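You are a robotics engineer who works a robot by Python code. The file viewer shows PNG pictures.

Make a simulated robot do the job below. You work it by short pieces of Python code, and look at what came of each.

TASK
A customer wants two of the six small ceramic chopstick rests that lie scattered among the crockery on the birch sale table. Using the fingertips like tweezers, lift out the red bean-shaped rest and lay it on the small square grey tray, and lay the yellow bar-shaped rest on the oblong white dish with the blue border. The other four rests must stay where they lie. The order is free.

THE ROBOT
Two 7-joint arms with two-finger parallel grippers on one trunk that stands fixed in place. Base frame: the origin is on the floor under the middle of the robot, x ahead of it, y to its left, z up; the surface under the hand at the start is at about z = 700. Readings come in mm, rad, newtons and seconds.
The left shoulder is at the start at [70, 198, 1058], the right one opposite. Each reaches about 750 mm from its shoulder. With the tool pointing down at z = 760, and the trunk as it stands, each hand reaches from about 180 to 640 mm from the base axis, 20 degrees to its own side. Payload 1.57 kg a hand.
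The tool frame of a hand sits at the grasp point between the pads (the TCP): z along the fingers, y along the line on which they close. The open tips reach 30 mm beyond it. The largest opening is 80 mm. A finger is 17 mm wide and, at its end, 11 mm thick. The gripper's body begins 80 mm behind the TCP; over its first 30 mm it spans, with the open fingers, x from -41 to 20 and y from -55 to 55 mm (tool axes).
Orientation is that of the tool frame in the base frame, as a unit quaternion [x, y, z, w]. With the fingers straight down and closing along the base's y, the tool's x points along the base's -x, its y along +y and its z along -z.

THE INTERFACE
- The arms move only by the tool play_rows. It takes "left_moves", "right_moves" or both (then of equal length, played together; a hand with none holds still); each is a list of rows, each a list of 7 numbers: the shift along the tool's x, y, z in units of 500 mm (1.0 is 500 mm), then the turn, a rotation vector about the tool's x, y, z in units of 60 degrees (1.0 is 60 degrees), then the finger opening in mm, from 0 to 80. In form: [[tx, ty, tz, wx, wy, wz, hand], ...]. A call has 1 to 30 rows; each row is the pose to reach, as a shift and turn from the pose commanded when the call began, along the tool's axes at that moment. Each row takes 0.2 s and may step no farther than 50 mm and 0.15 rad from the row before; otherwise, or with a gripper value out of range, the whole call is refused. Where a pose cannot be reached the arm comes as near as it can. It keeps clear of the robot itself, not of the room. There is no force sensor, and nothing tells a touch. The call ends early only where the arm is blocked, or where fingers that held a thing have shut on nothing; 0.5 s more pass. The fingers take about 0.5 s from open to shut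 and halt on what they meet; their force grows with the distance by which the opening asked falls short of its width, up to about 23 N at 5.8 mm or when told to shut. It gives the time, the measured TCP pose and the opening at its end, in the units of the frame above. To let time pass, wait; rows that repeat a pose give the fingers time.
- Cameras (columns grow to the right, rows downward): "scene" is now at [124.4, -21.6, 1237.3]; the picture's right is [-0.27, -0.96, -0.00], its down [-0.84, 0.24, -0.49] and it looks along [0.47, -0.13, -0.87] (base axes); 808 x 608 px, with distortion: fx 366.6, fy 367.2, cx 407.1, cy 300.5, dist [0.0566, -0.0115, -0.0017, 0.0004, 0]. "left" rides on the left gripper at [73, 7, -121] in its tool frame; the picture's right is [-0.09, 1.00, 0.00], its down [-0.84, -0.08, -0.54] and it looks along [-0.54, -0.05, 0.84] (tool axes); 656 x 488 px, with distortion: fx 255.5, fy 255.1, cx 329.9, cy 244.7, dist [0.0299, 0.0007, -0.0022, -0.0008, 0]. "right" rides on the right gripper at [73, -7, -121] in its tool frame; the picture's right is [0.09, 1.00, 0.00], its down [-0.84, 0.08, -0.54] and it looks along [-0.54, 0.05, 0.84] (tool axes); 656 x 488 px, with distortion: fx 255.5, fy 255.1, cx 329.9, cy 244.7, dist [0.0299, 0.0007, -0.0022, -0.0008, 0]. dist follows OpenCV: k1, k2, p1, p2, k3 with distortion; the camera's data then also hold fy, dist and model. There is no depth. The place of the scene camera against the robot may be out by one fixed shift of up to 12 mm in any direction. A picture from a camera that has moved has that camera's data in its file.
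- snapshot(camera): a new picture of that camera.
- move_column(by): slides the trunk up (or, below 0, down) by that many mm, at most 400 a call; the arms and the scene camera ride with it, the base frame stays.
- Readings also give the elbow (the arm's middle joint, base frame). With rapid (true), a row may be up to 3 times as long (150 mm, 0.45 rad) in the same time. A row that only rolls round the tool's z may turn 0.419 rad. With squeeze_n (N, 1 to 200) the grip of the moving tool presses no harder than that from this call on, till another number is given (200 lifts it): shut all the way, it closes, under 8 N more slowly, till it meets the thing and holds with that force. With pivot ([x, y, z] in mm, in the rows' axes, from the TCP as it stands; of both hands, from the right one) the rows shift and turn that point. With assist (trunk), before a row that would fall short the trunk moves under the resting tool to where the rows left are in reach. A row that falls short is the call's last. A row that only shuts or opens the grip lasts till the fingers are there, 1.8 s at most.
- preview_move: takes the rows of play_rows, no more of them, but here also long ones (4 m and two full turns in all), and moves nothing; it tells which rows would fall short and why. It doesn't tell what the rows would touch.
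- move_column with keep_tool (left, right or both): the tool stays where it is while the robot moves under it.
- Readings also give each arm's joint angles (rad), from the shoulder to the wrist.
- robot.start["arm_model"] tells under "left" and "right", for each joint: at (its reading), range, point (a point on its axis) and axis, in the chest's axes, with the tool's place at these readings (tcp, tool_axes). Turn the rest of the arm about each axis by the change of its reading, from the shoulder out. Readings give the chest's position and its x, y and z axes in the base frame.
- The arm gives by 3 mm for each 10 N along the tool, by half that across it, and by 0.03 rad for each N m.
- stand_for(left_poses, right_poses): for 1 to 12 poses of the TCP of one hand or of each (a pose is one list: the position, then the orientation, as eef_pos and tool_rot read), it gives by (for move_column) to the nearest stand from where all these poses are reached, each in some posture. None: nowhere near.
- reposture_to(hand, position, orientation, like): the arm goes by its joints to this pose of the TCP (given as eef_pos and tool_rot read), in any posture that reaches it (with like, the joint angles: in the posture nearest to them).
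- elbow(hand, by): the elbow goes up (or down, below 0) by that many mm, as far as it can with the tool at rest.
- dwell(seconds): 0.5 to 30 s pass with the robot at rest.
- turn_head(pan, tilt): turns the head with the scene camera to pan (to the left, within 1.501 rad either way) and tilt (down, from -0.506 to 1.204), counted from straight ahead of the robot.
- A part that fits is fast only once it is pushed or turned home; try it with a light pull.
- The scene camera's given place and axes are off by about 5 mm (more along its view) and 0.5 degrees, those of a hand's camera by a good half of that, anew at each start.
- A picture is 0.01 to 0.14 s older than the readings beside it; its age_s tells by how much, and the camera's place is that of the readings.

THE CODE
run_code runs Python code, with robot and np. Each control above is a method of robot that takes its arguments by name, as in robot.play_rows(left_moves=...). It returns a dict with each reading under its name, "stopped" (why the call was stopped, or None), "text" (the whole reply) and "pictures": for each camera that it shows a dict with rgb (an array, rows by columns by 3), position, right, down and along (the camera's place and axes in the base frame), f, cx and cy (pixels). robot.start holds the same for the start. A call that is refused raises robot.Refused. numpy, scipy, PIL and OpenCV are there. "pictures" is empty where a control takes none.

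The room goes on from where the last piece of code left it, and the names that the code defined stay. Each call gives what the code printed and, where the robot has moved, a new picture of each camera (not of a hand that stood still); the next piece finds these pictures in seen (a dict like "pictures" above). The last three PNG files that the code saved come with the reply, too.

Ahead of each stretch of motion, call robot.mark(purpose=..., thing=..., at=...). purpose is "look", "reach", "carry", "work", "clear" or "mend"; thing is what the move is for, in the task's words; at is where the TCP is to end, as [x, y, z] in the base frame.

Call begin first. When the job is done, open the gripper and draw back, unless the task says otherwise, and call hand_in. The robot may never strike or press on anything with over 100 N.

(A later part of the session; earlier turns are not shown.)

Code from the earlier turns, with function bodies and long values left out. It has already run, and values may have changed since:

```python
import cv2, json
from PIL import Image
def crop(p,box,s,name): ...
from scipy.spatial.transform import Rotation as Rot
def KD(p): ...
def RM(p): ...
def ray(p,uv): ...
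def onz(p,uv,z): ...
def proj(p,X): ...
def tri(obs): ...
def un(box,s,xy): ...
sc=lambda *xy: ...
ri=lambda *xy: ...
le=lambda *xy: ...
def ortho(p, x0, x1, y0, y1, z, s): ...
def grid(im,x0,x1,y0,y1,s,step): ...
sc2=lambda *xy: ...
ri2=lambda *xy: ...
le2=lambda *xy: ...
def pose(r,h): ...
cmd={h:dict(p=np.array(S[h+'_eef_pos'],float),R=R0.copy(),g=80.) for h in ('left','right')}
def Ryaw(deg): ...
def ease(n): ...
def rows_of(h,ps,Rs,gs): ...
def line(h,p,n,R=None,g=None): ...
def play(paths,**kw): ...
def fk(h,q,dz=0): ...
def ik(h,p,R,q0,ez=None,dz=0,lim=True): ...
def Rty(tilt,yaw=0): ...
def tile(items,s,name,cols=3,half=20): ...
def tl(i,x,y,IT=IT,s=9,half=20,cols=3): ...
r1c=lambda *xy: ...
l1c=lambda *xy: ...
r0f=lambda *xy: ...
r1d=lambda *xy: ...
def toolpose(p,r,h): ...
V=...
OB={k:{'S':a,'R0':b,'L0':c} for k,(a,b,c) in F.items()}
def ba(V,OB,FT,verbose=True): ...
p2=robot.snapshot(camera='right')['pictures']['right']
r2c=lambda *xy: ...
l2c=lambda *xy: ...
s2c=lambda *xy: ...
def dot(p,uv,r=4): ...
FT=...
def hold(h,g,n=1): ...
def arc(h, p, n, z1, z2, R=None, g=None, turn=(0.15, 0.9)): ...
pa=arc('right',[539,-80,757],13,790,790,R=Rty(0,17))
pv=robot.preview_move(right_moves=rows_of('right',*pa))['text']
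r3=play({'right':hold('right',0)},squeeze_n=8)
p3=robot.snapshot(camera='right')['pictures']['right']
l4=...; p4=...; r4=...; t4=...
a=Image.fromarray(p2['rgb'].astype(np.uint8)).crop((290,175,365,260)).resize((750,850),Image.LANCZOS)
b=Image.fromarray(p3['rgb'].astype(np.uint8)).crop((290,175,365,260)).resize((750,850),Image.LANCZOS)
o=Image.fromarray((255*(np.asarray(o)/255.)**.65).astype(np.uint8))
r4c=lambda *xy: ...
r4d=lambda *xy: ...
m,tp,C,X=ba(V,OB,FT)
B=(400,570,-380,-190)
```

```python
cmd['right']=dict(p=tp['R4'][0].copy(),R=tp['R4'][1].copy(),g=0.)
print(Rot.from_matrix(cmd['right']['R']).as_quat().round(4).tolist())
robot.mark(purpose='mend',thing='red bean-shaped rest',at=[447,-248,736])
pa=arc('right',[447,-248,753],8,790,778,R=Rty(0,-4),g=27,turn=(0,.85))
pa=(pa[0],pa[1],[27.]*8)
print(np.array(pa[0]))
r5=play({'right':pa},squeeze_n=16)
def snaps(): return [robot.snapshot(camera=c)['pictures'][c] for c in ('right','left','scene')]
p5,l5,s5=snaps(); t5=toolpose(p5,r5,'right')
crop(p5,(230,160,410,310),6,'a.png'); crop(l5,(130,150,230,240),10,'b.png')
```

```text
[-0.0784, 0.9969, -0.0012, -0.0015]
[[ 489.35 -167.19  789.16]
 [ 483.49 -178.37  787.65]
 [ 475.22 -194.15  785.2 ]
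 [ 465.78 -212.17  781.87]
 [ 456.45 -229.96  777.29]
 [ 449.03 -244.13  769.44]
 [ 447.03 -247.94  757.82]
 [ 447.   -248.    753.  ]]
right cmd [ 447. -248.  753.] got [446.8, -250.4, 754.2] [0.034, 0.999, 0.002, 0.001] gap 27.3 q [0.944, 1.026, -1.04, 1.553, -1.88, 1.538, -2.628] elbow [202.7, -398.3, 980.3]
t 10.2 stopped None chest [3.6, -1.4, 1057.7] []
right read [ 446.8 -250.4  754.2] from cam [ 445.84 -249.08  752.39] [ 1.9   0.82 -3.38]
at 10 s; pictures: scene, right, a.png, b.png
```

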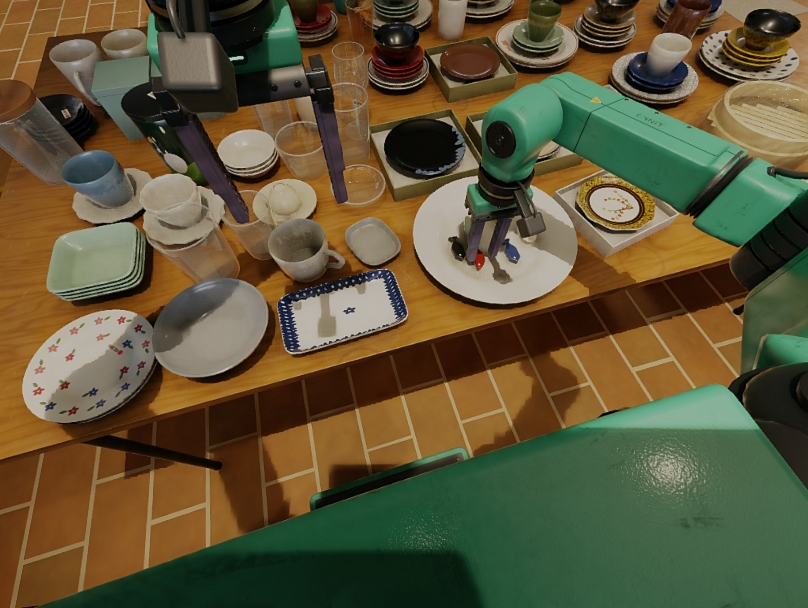

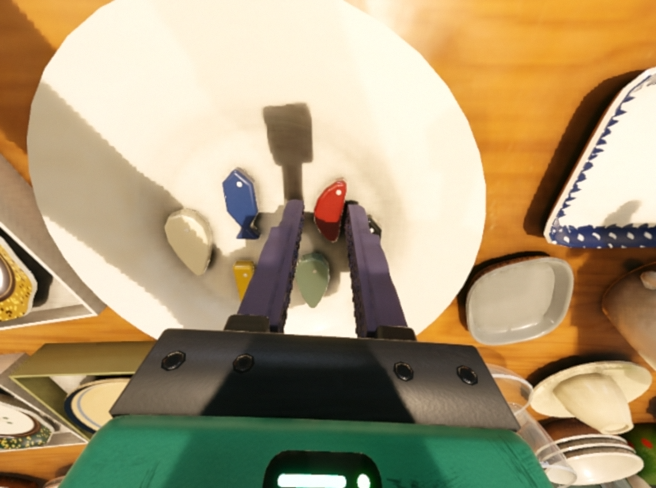

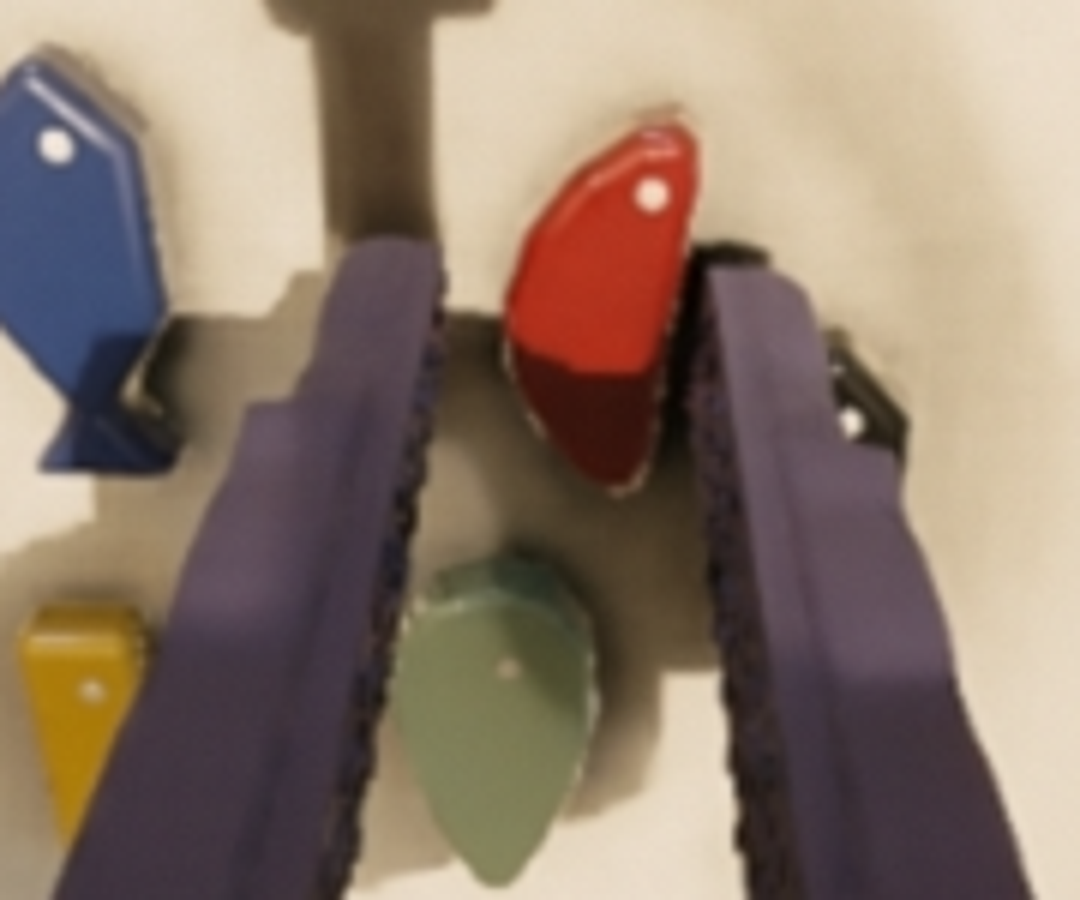

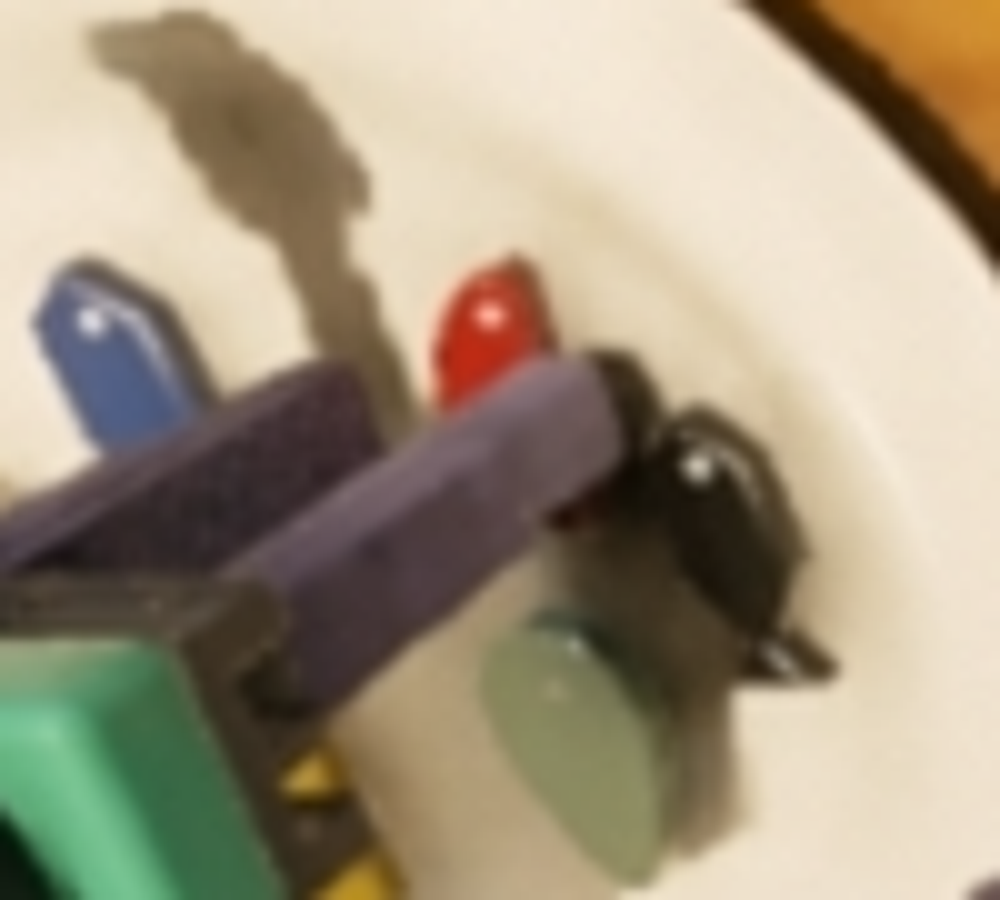

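```python
r5c=lambda *xy:un((230,160),6,xy)
V['R5']=('right',p5,t5)
OB['bluedot']['R5']=dot(p5,r5c(56,146));OB['yeldot']['R5']=dot(p5,r5c(91,690));OB['greendot']['R5']=dot(p5,r5c(508,667));OB['bluetail']['R5']=r5c(37,470)
OB['reddot2']={'R4':dot(p4,r4c(871,295)),'R5':dot(p5,r5c(651,194)),'L0':l2c(490,315)}
FT+=[('R5','R5',27.2,-1,1,r5c(437,243)),('R5','R5',27.2,1,1,r5c(706,265)),('L0','R5',27.2,-1,1,l2c(352,366))]
m,tp,C,X=ba(V,OB,FT)
def foot(im,B,s,t,R,g,col=(0,200,0)):
    for sd in (-1,1):
        q=np.array([t+R@[x,sd*(g/2+y),30] for x,y in ((-8.5,0),(8.5,0),(8.5,11),(-8.5,11))])
        cv2.polylines(im,[np.int32(np.c_[(B[3]-q[:,1])*s,(B[1]-q[:,0])*s])],True,col,2)
    return im
B=(410,500,-300,-200)
Image.fromarray(foot(grid(ortho(C['R4'],*B,713,10),*B,10,10),B,10,*tp['R5'],27.2)).save('a.png')
Image.fromarray(foot(grid(ortho(C['R5'],*B,713,10),*B,10,10),B,10,*tp['R5'],27.2)).save('b.png')
```

```text
rms 0.5602117619168451 max 2.7165092129312525 {'right': array([ 0.73,  3.7 , -0.43, -2.02, -0.75,  3.3 ]), 'left': array([-0.39, -1.41, -0.62,  3.32, -3.18, -0.88]), 'scene': array([-3.03, -3.19, -4.74, -2.9 , -0.19,  8.91])} [-0.26  0.5 ]
R0 [ 434.45 -330.26  930.73]
R1 [ 440.21 -257.06  781.75]
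L0 [ 390.32   10.27 1002.01]
R2 [ 440.67 -256.69  737.42]
R4 [ 491.62 -163.28  789.43]
R5 [ 445.99 -248.96  752.72]
reddot [ 424.58 -251.7   716.51] [0.55 0.47 0.93]
bluedot [ 429.48 -303.47  716.49] [0.56 0.54 0.89]
blackdot [ 460.94 -216.4   717.09] [0.56 0.46 0.93]
yeldot [ 504.34 -311.8   716.09] [0.67 0.61 0.95]
greendot [ 499.27 -256.82  716.52] [0.62 0.49 0.91]
star [416.17 -10.14 704.59] [0.79 0.69 1.31]
shadow_dish [442.32 -29.5  702.95] [0.88 0.89 1.43]
shadow_cam1 [382.01  46.56 704.59] [1.61 1.07 4.46]
shadow_cam2 [380.5   20.08 696.85] [1.58 0.99 4.51]
shadow_floor [ 443.97 -233.17  705.84] [0.85 0.62 1.6 ]
bluetail [ 471.25 -313.46  714.  ] [0.69 0.69 1.12]
scratch [ 468.05 -118.2   697.28] [0.82 0.7  1.44]
dd1 [467.1  -63.09 712.32] [0.86 0.83 1.37]
reddot2 [ 433.43 -240.35  716.7 ] [0.54 0.49 1.03]
at 10 s; pictures: a.png, b.png
```

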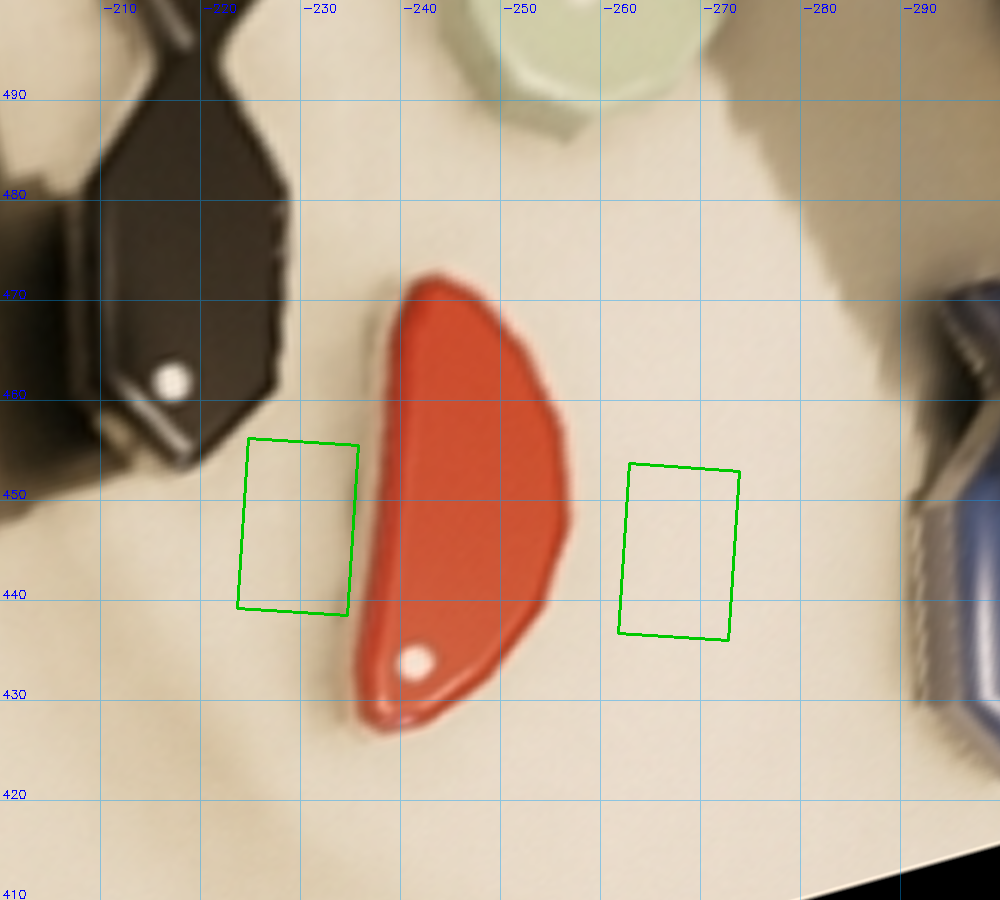

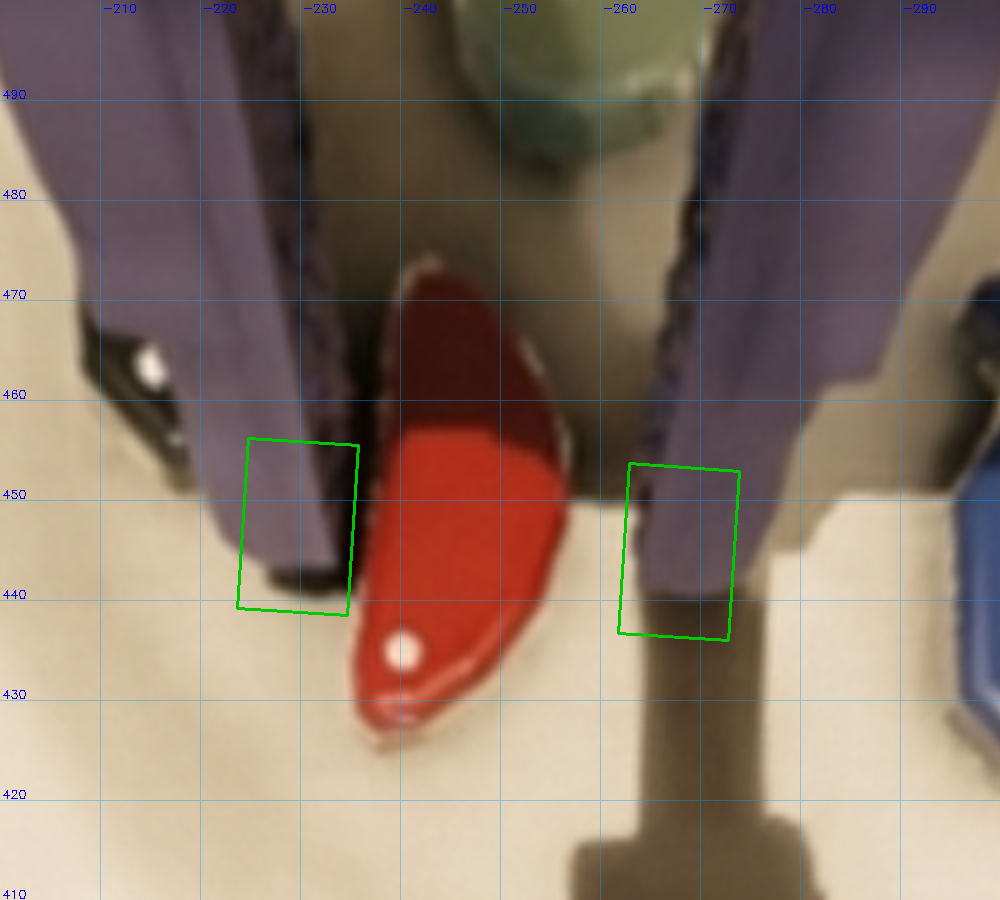

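```python
robot.mark(purpose='mend',thing='red bean-shaped rest',at=[447,-248,736])
r6=play({'right':line('right',[447.3,-247.3,736.2],4)})
p6,l6,s6=snaps(); t6=toolpose(p6,r6,'right')
print('red dot',dot(p6,(338,203),7),'blue',dot(p6,(229,194),7))
if r6['stopped'] is None and t6[0][2]<738.5:
    r7=play({'right':hold('right',0)},squeeze_n=16)
    p7,l7,s7=snaps(); t7=toolpose(p7,r7,'right')
    print('red dot',dot(p7,(336,203),7),'blue',dot(p7,(229,194),7))
def pair(ps,box,s,name):
    w,h=(box[2]-box[0])*s,(box[3]-box[1])*s; o=Image.new('RGB',(w*len(ps),h))
    for i,p in enumerate(ps): o.paste(Image.fromarray(p['rgb'].astype(np.uint8)).crop(box).resize((w,h),Image.LANCZOS),(i*w,0))
    Image.fromarray((255*(np.asarray(o)/255.)**.7).astype(np.uint8)).save(name)
pair([p6,p7],(280,175,385,270),7,'a.png'); pair([l6,l7],(140,160,220,225),9,'b.png'); pair([s6,s7],(440,225,520,290),9,'c.png')
```

```text
right cmd [ 447.3 -247.3  736.2] got [446.6, -247.5, 738.2] [0.033, 0.999, 0.001, 0.001] gap 27.3 q [0.923, 1.011, -1.054, 1.531, -1.897, 1.501, -2.634] elbow [200.3, -397.8, 975.7]
t 11.3 stopped None chest [3.8, -1.7, 1057.0] []
right read [ 446.6 -247.5  738.2] from cam [ 445.55 -246.95  737.08] [ 0.81 -1.79 -3.55]
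red dot [337.49 201.25] blue [229.11 191.85]
right cmd [ 447.3 -247.3  736.2] got [447.7, -248.9, 738.1] [0.037, 0.999, 0.001, -0.001] gap 19.4 q [0.925, 1.005, -1.054, 1.524, -1.899, 1.508, -2.628] elbow [202.8, -396.4, 971.8]
t 12.4 stopped None chest [3.6, -2.1, 1056.9] []
right read [ 447.7 -248.9  738.1] from cam [ 446.56 -248.38  737.23] [ 1.82 -2.46 -1.83]
red dot [335.  200.6] blue [230.29 191.95]
at 12 s; pictures: scene, right, a.png, b.png, c.png
```

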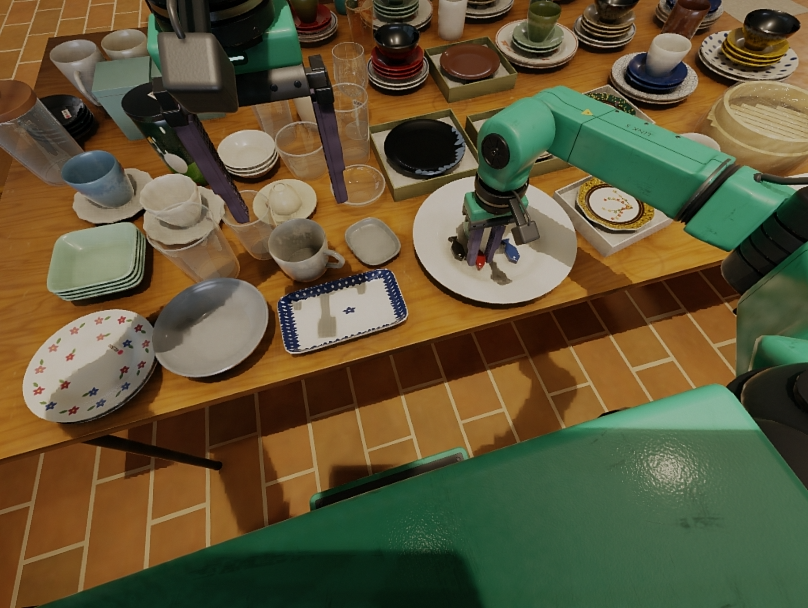

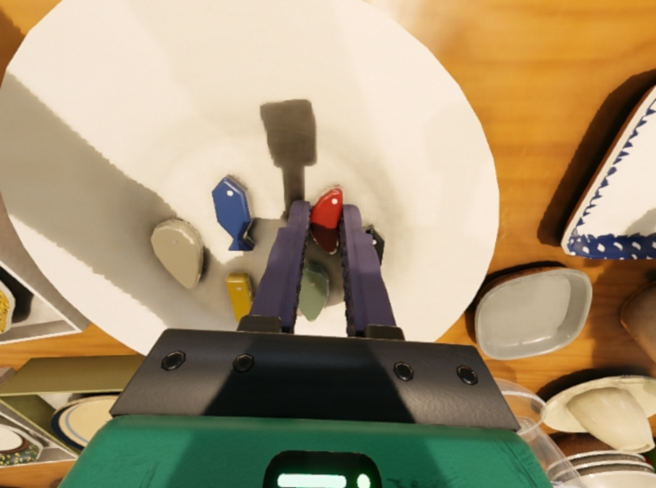

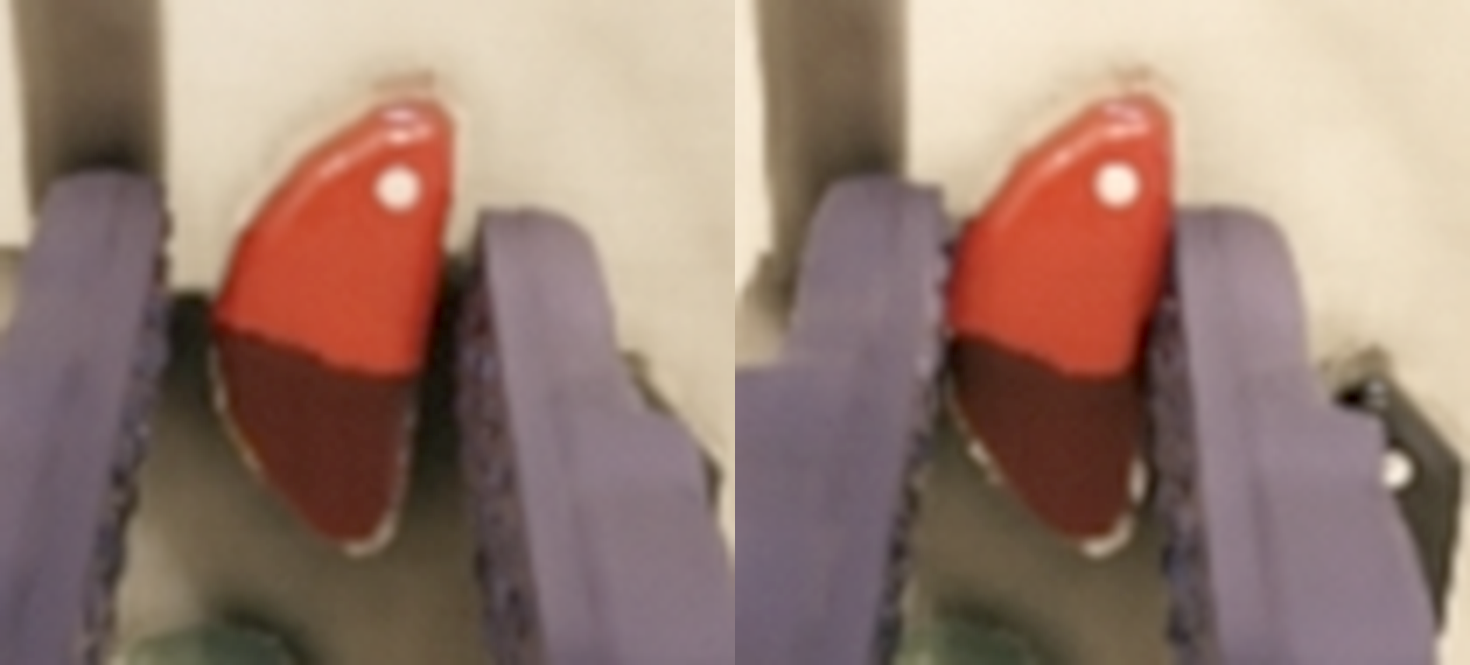

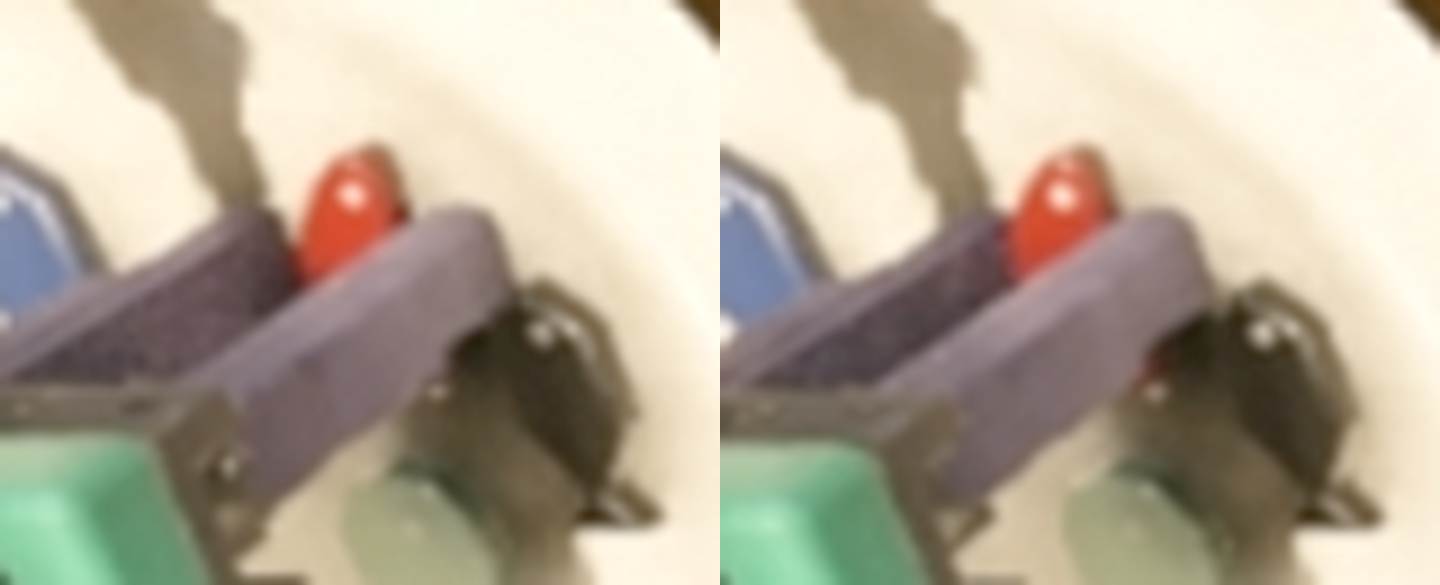

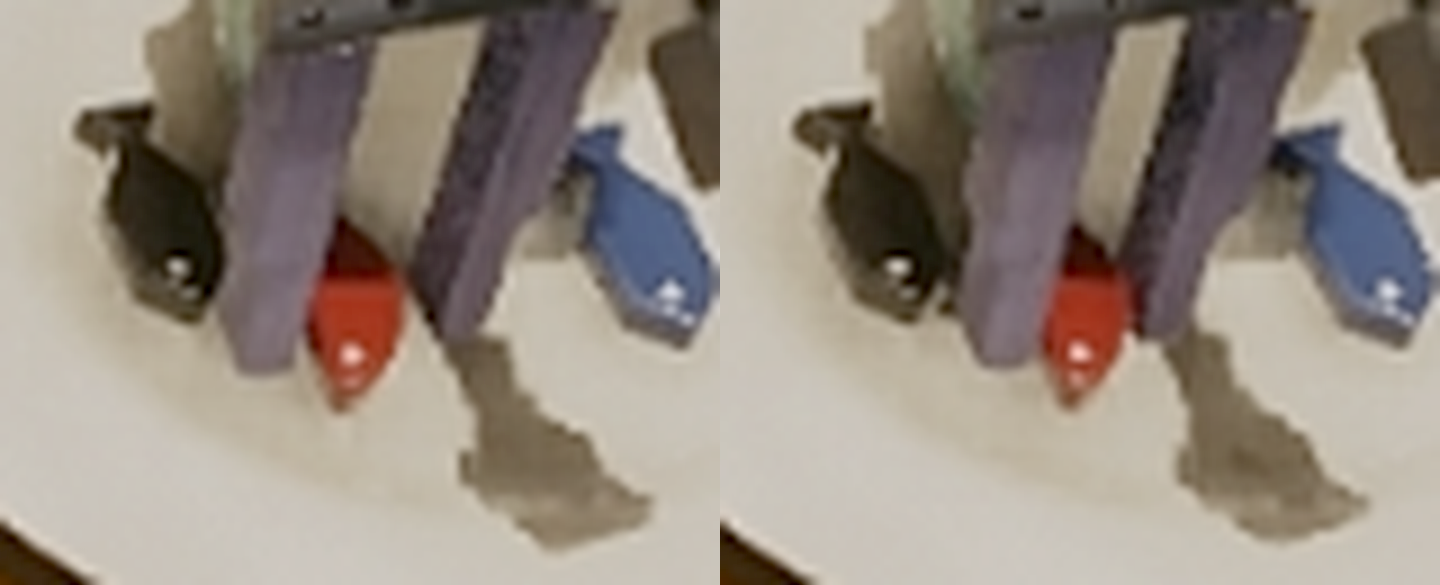

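```python
robot.mark(purpose='carry',thing='red bean-shaped rest',at=[539,-80,734])
r8=play({'right':line('right',[447.3,-247.3,755],4)})
p8,l8,s8=snaps(); t8=toolpose(p8,r8,'right')
print('red dot',dot(p8,(336,203),7))
pair([p7,p8],(280,175,385,270),7,'a.png'); pair([l7,l8],(140,160,220,225),9,'b.png'); pair([s7,s8],(440,225,520,290),9,'c.png')
```

```text
right cmd [ 447.3 -247.3  755. ] got [445.8, -248.3, 757.3] [0.036, 0.999, 0.0, 0.0] gap 19.4 q [0.953, 1.019, -1.038, 1.552, -1.88, 1.55, -2.62] elbow [201.4, -399.4, 983.5]
t 13.5 stopped None chest [2.9, -0.2, 1058.3] []
right read [ 445.8 -248.3  757.3] from cam [ 446.85 -247.38  755.27] [-1.71  0.64  0.22]
red dot [334.71 200.48]
at 14 s; pictures: scene, right, a.png, b.png, c.png
```

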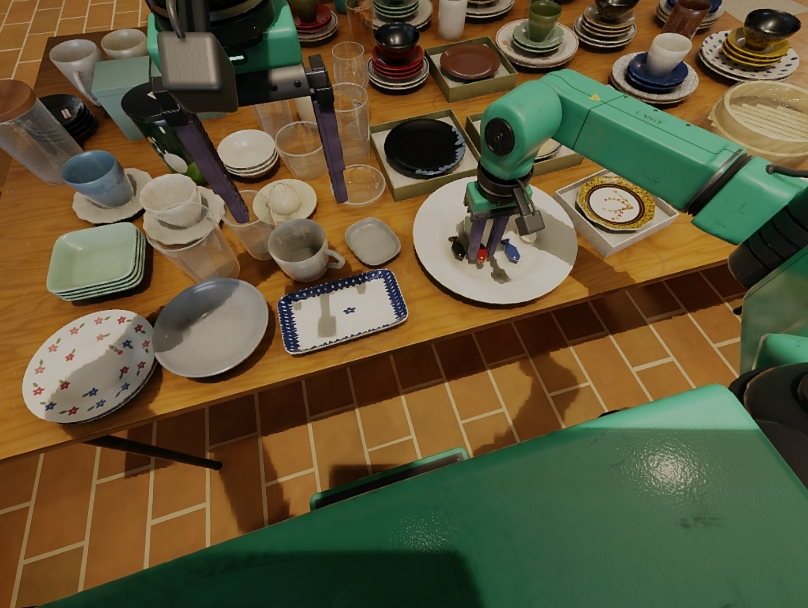

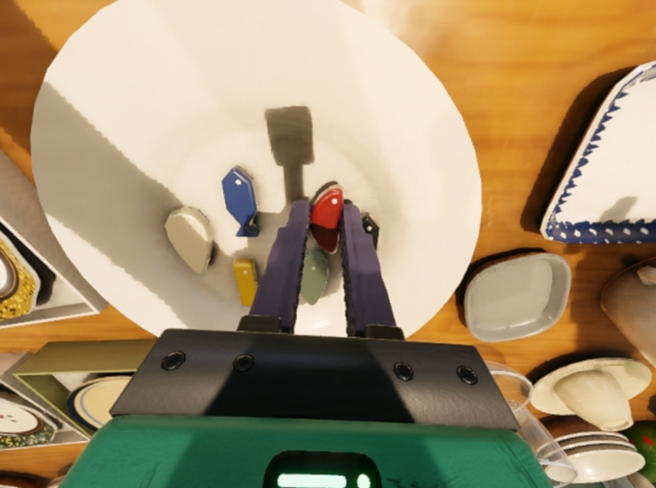

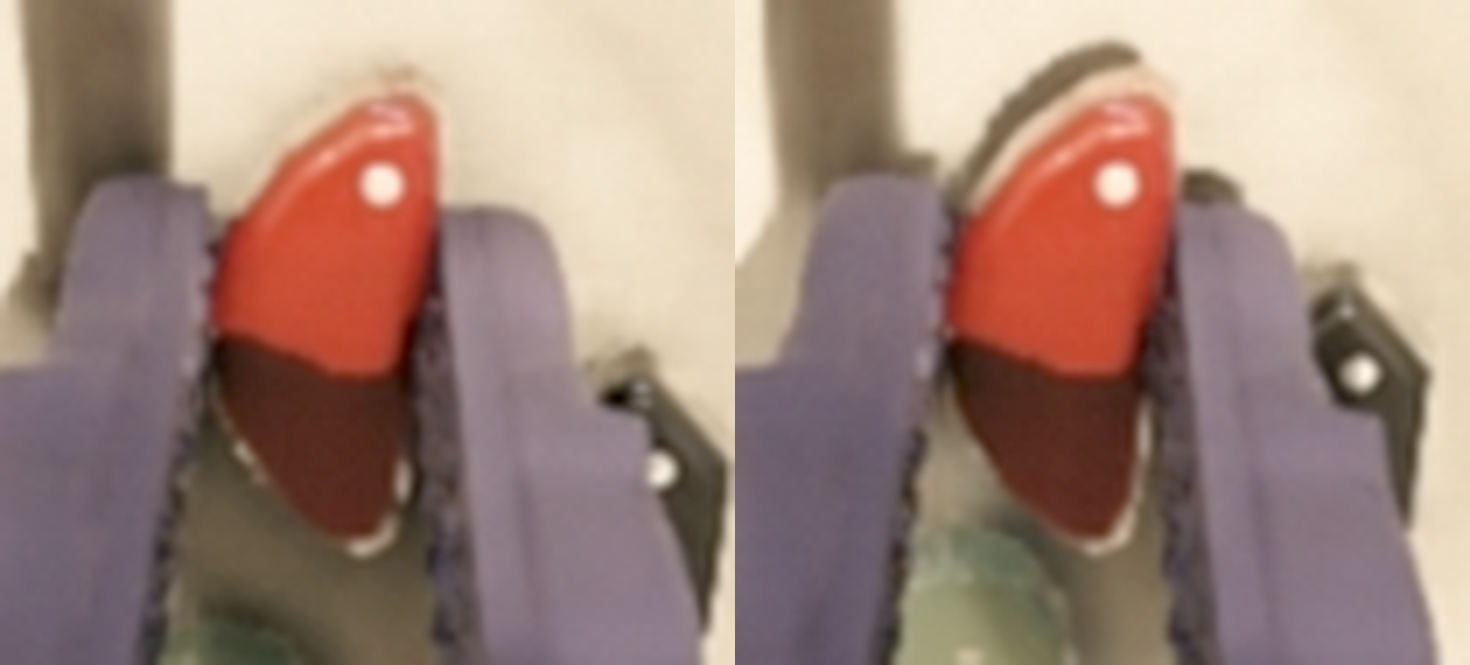

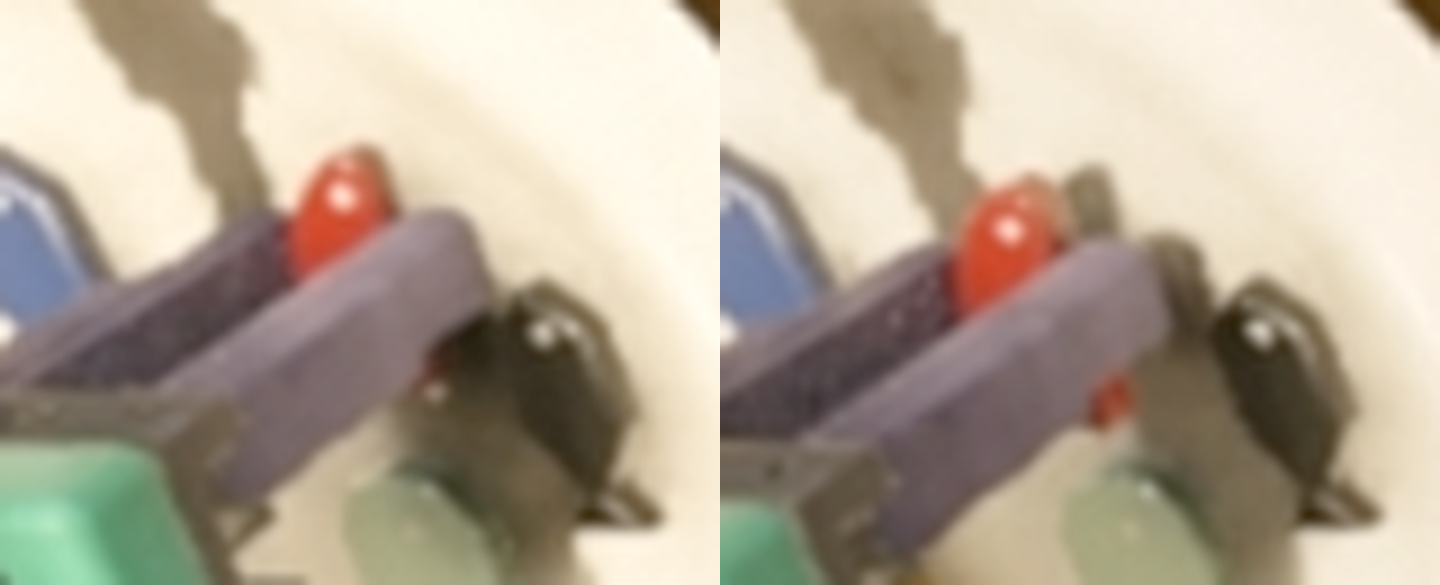

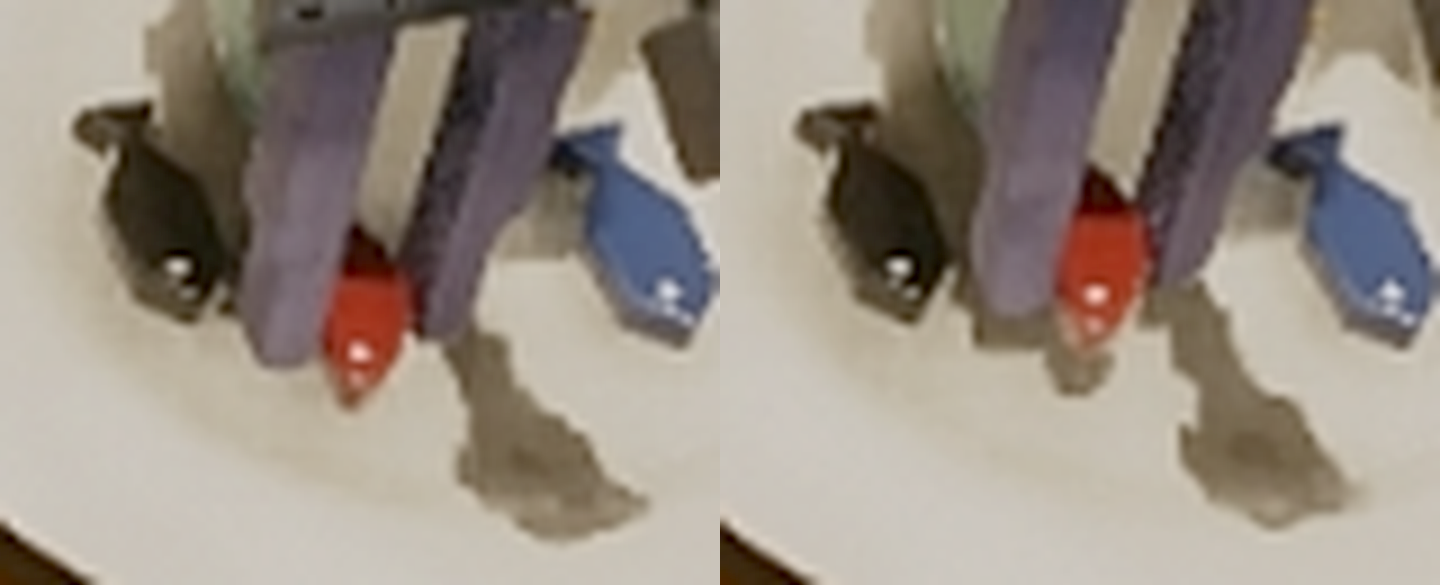

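```python
robot.mark(purpose='carry',thing='red bean-shaped rest',at=[536,-80,734])
pa=arc('right',[537,-80,754],13,782,782,R=Rty(0,17))
print(np.array(pa[0]))
r9=play({'right':pa})
p9,l9,s9=snaps(); t9=toolpose(p9,r9,'right')
print('red dot',dot(p9,(336,203),7))
pair([p8,p9],(260,130,395,280),5,'a.png'); crop(l9,(245,185,335,275),11,'b.png'); crop(s9,(335,200,415,275),12,'c.png')
```

```text
[[ 447.32 -247.26  758.64]
 [ 448.73 -244.64  768.12]
 [ 455.17 -232.62  774.88]
 [ 464.3  -215.58  777.96]
 [ 474.93 -195.77  779.54]
 [ 486.41 -174.35  780.21]
 [ 498.18 -152.4   780.18]
 [ 509.66 -130.99  779.43]
 [ 520.28 -111.18  777.75]
 [ 529.4   -94.18  774.46]
 [ 535.71  -82.41  767.24]
 [ 536.98  -80.03  757.64]
 [ 537.    -80.    754.  ]]
right cmd [537. -80. 754.] got [536.6, -79.2, 753.7] [-0.147, 0.989, 0.0, 0.002] gap 19.4 q [1.197, 0.312, -1.162, 0.913, -2.026, 1.562, -2.911] elbow [301.2, -251.4, 980.5]
t 16.5 stopped None chest [3.0, -0.8, 1057.3] []
right read [536.6 -79.2 753.7] from cam [536.85 -79.76 753.08] [-1.09 -1.17 -1.02]
red dot [334.18 200.77]
at 16 s; pictures: scene, right, a.png, b.png, c.png
```

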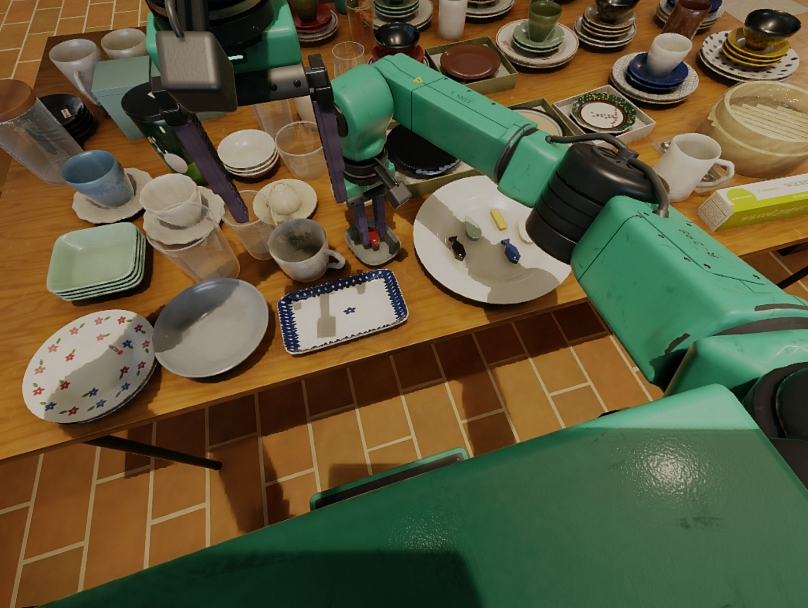

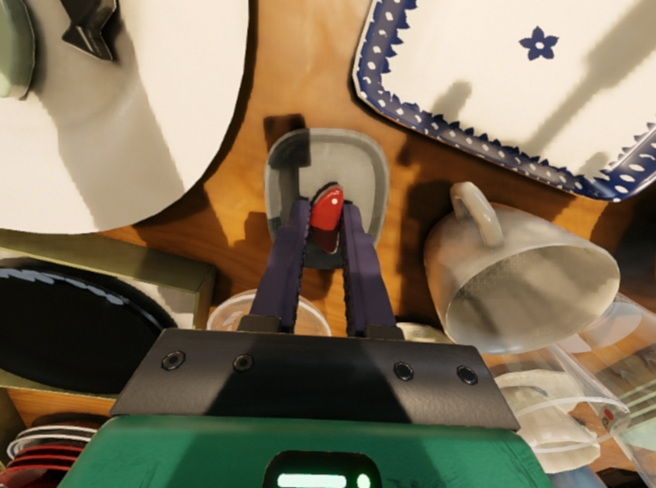

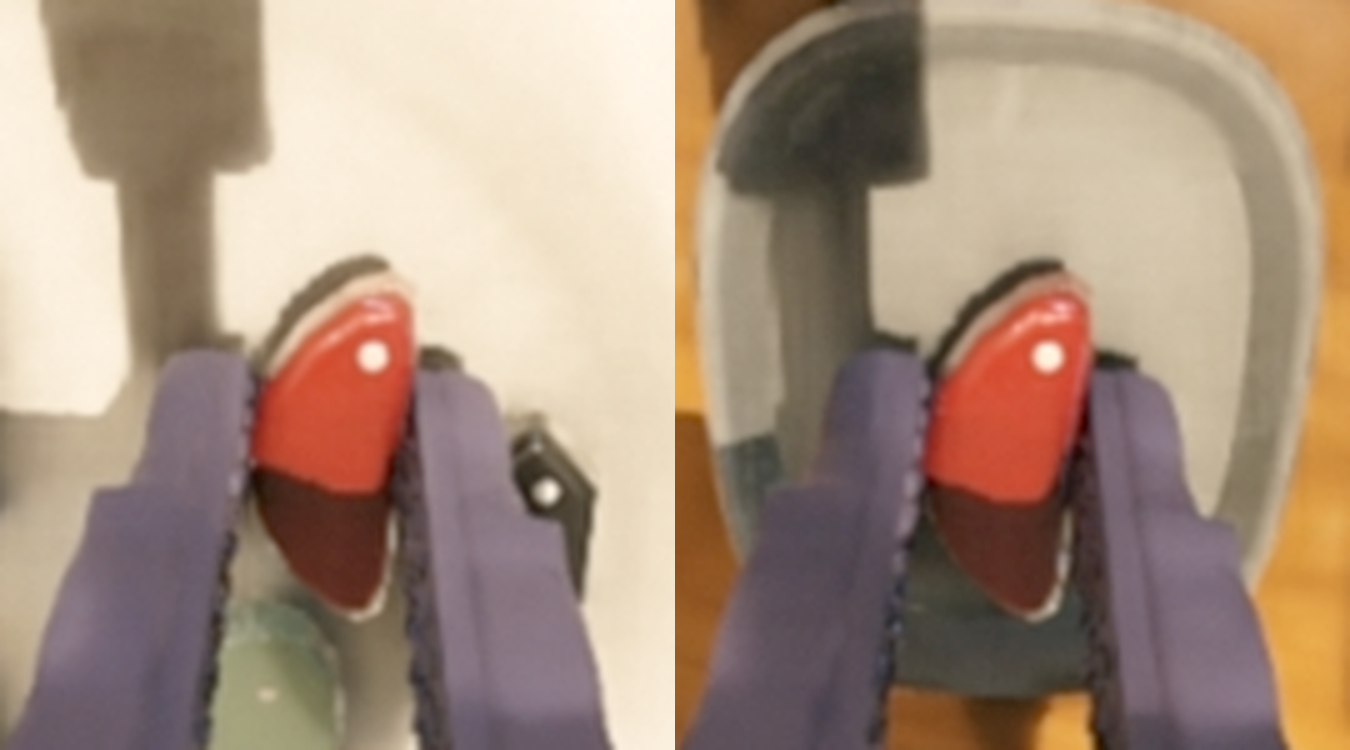

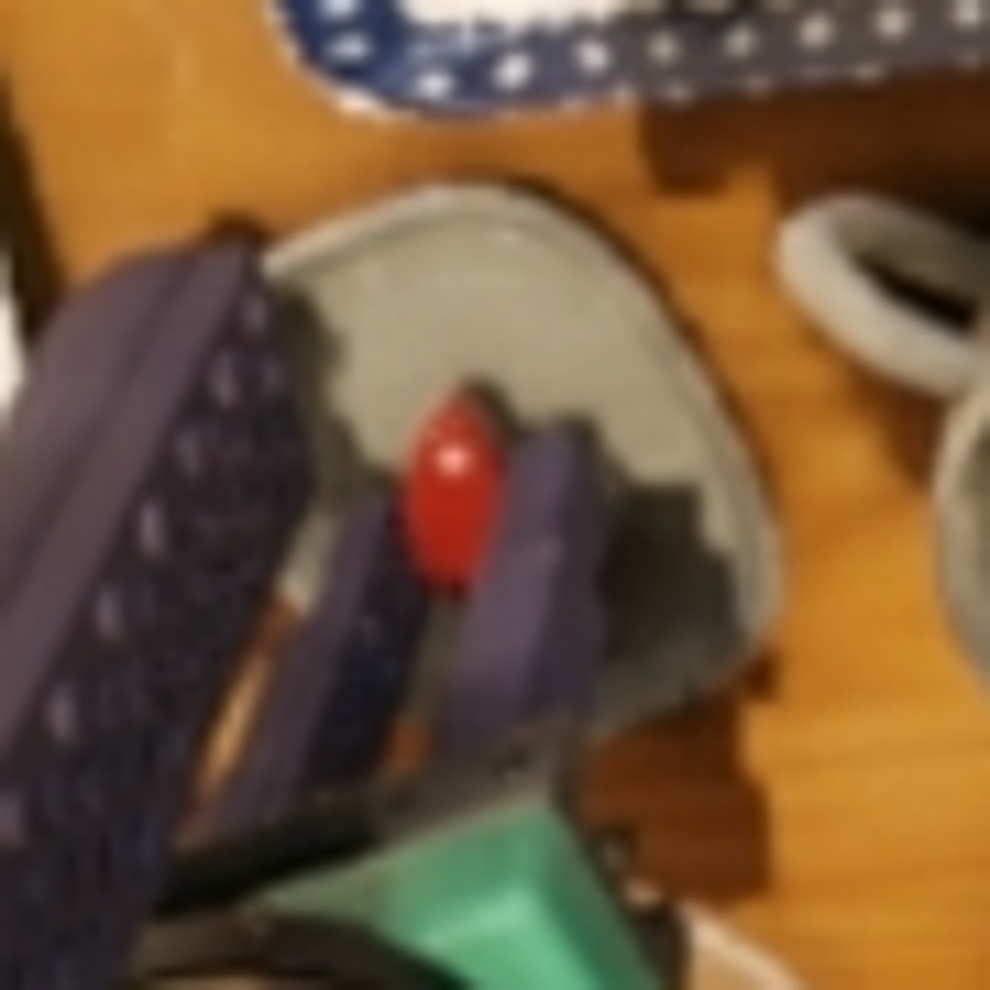

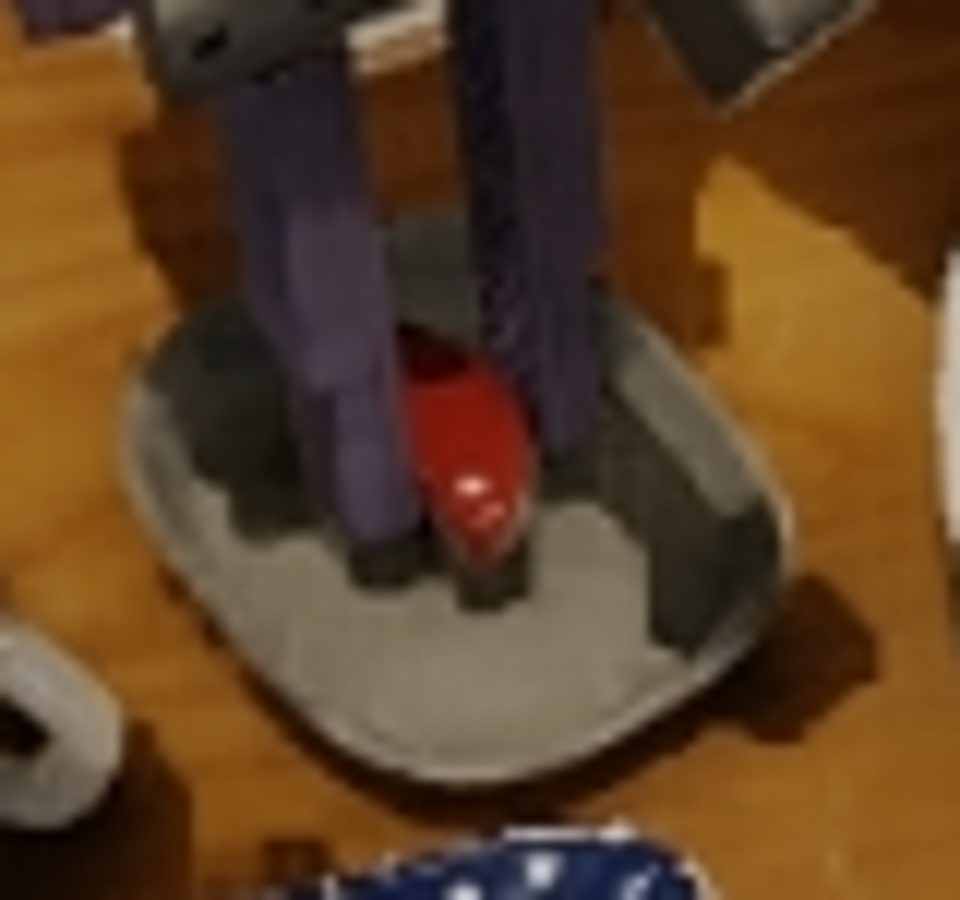

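```python
V['R9']=('right',p9,t9); OB['star']['R9']=dot(p9,(539,43),3)
V['R7']=('right',p7,t7); OB['bluedot']['R7']=dot(p7,(230,192));
m,tp,C,X=ba(V,OB,FT,False)
for n in ('yeldot','greendot'): OB[n]['R7']=dot(p7,proj(C['R7'],X[n])[0],3)
OB['dd1']['R9']=dot(p9,proj(C['R9'],X['dd1'])[0],4)
m,tp,C,X=ba(V,OB,FT)
B=(480,600,-135,-20)
for n,z in zip('abc',(700,703,706)):
    Image.fromarray(np.hstack([grid(ortho(C[k],*B,z,6),*B,6,10) for k in ('R9','R7')])).save(n+'.png')
# profile across the floor's left edge
for z in (700,702,704,706):
    o=[]
    for k in ('R9','R7','R1','R4'):
        e=[]
        for x in (515,520,525,530):
            im=ortho(C[k],x-1,x+1,-65,-35,z,10).astype(float).mean((0,2)); d=np.diff(cv2.GaussianBlur(im[None],(0,0),6)[0])
            ys=-35-(np.arange(len(d))+.5)/10; c=-48-(530-x)*.33; d[np.abs(ys-c)>6]=0
            e.append(ys[np.argmax(d)])
        o.append(np.array(e))
    print(z,o)
```

```text
rms 0.607334129737732 max 3.207719674385506 {'right': array([ 0.92,  3.55, -0.44, -2.99,  0.06,  2.74]), 'left': array([-0.26, -1.41, -0.72,  2.89, -3.1 , -1.06]), 'scene': array([-3.51, -3.24, -4.78, -1.92, -0.66,  8.95])} [-0.25  0.52]
R0 [ 434.5  -330.33  930.84]
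R1 [ 440.34 -257.04  781.92]
L0 [ 390.31   10.33 1002.07]
R2 [ 440.82 -256.62  737.66]
R4 [ 491.7  -163.23  789.71]
R5 [ 446.14 -248.9   752.89]
R9 [536.71 -80.16 753.01]
R7 [ 446.61 -248.17  737.16]
reddot [ 424.7  -251.65  716.72] [0.52 0.42 0.91]
bluedot [ 429.62 -303.43  716.63] [0.54 0.5  0.87]
blackdot [ 461.03 -216.33  717.41] [0.52 0.41 0.91]
yeldot [ 504.48 -311.66  716.42] [0.64 0.54 0.9 ]
greendot [ 499.4  -256.77  716.95] [0.58 0.43 0.89]
star [416.15 -10.08 705.01] [0.67 0.62 1.22]
shadow_dish [442.32 -29.42 703.38] [0.78 0.85 1.37]
shadow_cam1 [382.04  46.6  704.91] [1.57 1.03 4.43]
shadow_cam2 [380.54  20.13 697.17] [1.54 0.94 4.48]
shadow_floor [ 444.1  -233.11  706.08] [0.83 0.58 1.58]
bluetail [ 471.41 -313.38  714.24] [0.67 0.65 1.1 ]
scratch [ 468.11 -118.1   697.65] [0.75 0.66 1.4 ]
dd1 [467.34 -62.74 712.49] [0.66 0.63 1.28]
reddot2 [ 433.54 -240.31  716.94] [0.51 0.45 0.99]
700 [array([-51.15, -49.05, -46.95, -45.05]), array([-48.25, -45.95, -43.75, -42.05]), array([-48.75, -46.25, -44.15, -42.25]), array([-50.25, -48.05, -45.95, -44.05])]
702 [array([-51.55, -49.35, -47.35, -45.45]), array([-49.75, -47.65, -45.65, -43.85]), array([-50.05, -47.65, -45.65, -43.85]), array([-50.95, -48.95, -46.85, -44.95])]
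704 [array([-51.95, -49.75, -47.75, -45.85]), array([-51.45, -49.35, -47.55, -45.75]), array([-51.45, -49.25, -47.15, -45.45]), array([-51.85, -49.85, -47.75, -45.85])]
706 [array([-52.35, -50.15, -48.15, -46.35]), array([-53.35, -51.15, -49.35, -47.55]), array([-52.75, -50.75, -48.75, -46.95]), array([-52.65, -50.65, -48.55, -46.75])]
at 16 s; pictures: a.png, b.png, c.png
```

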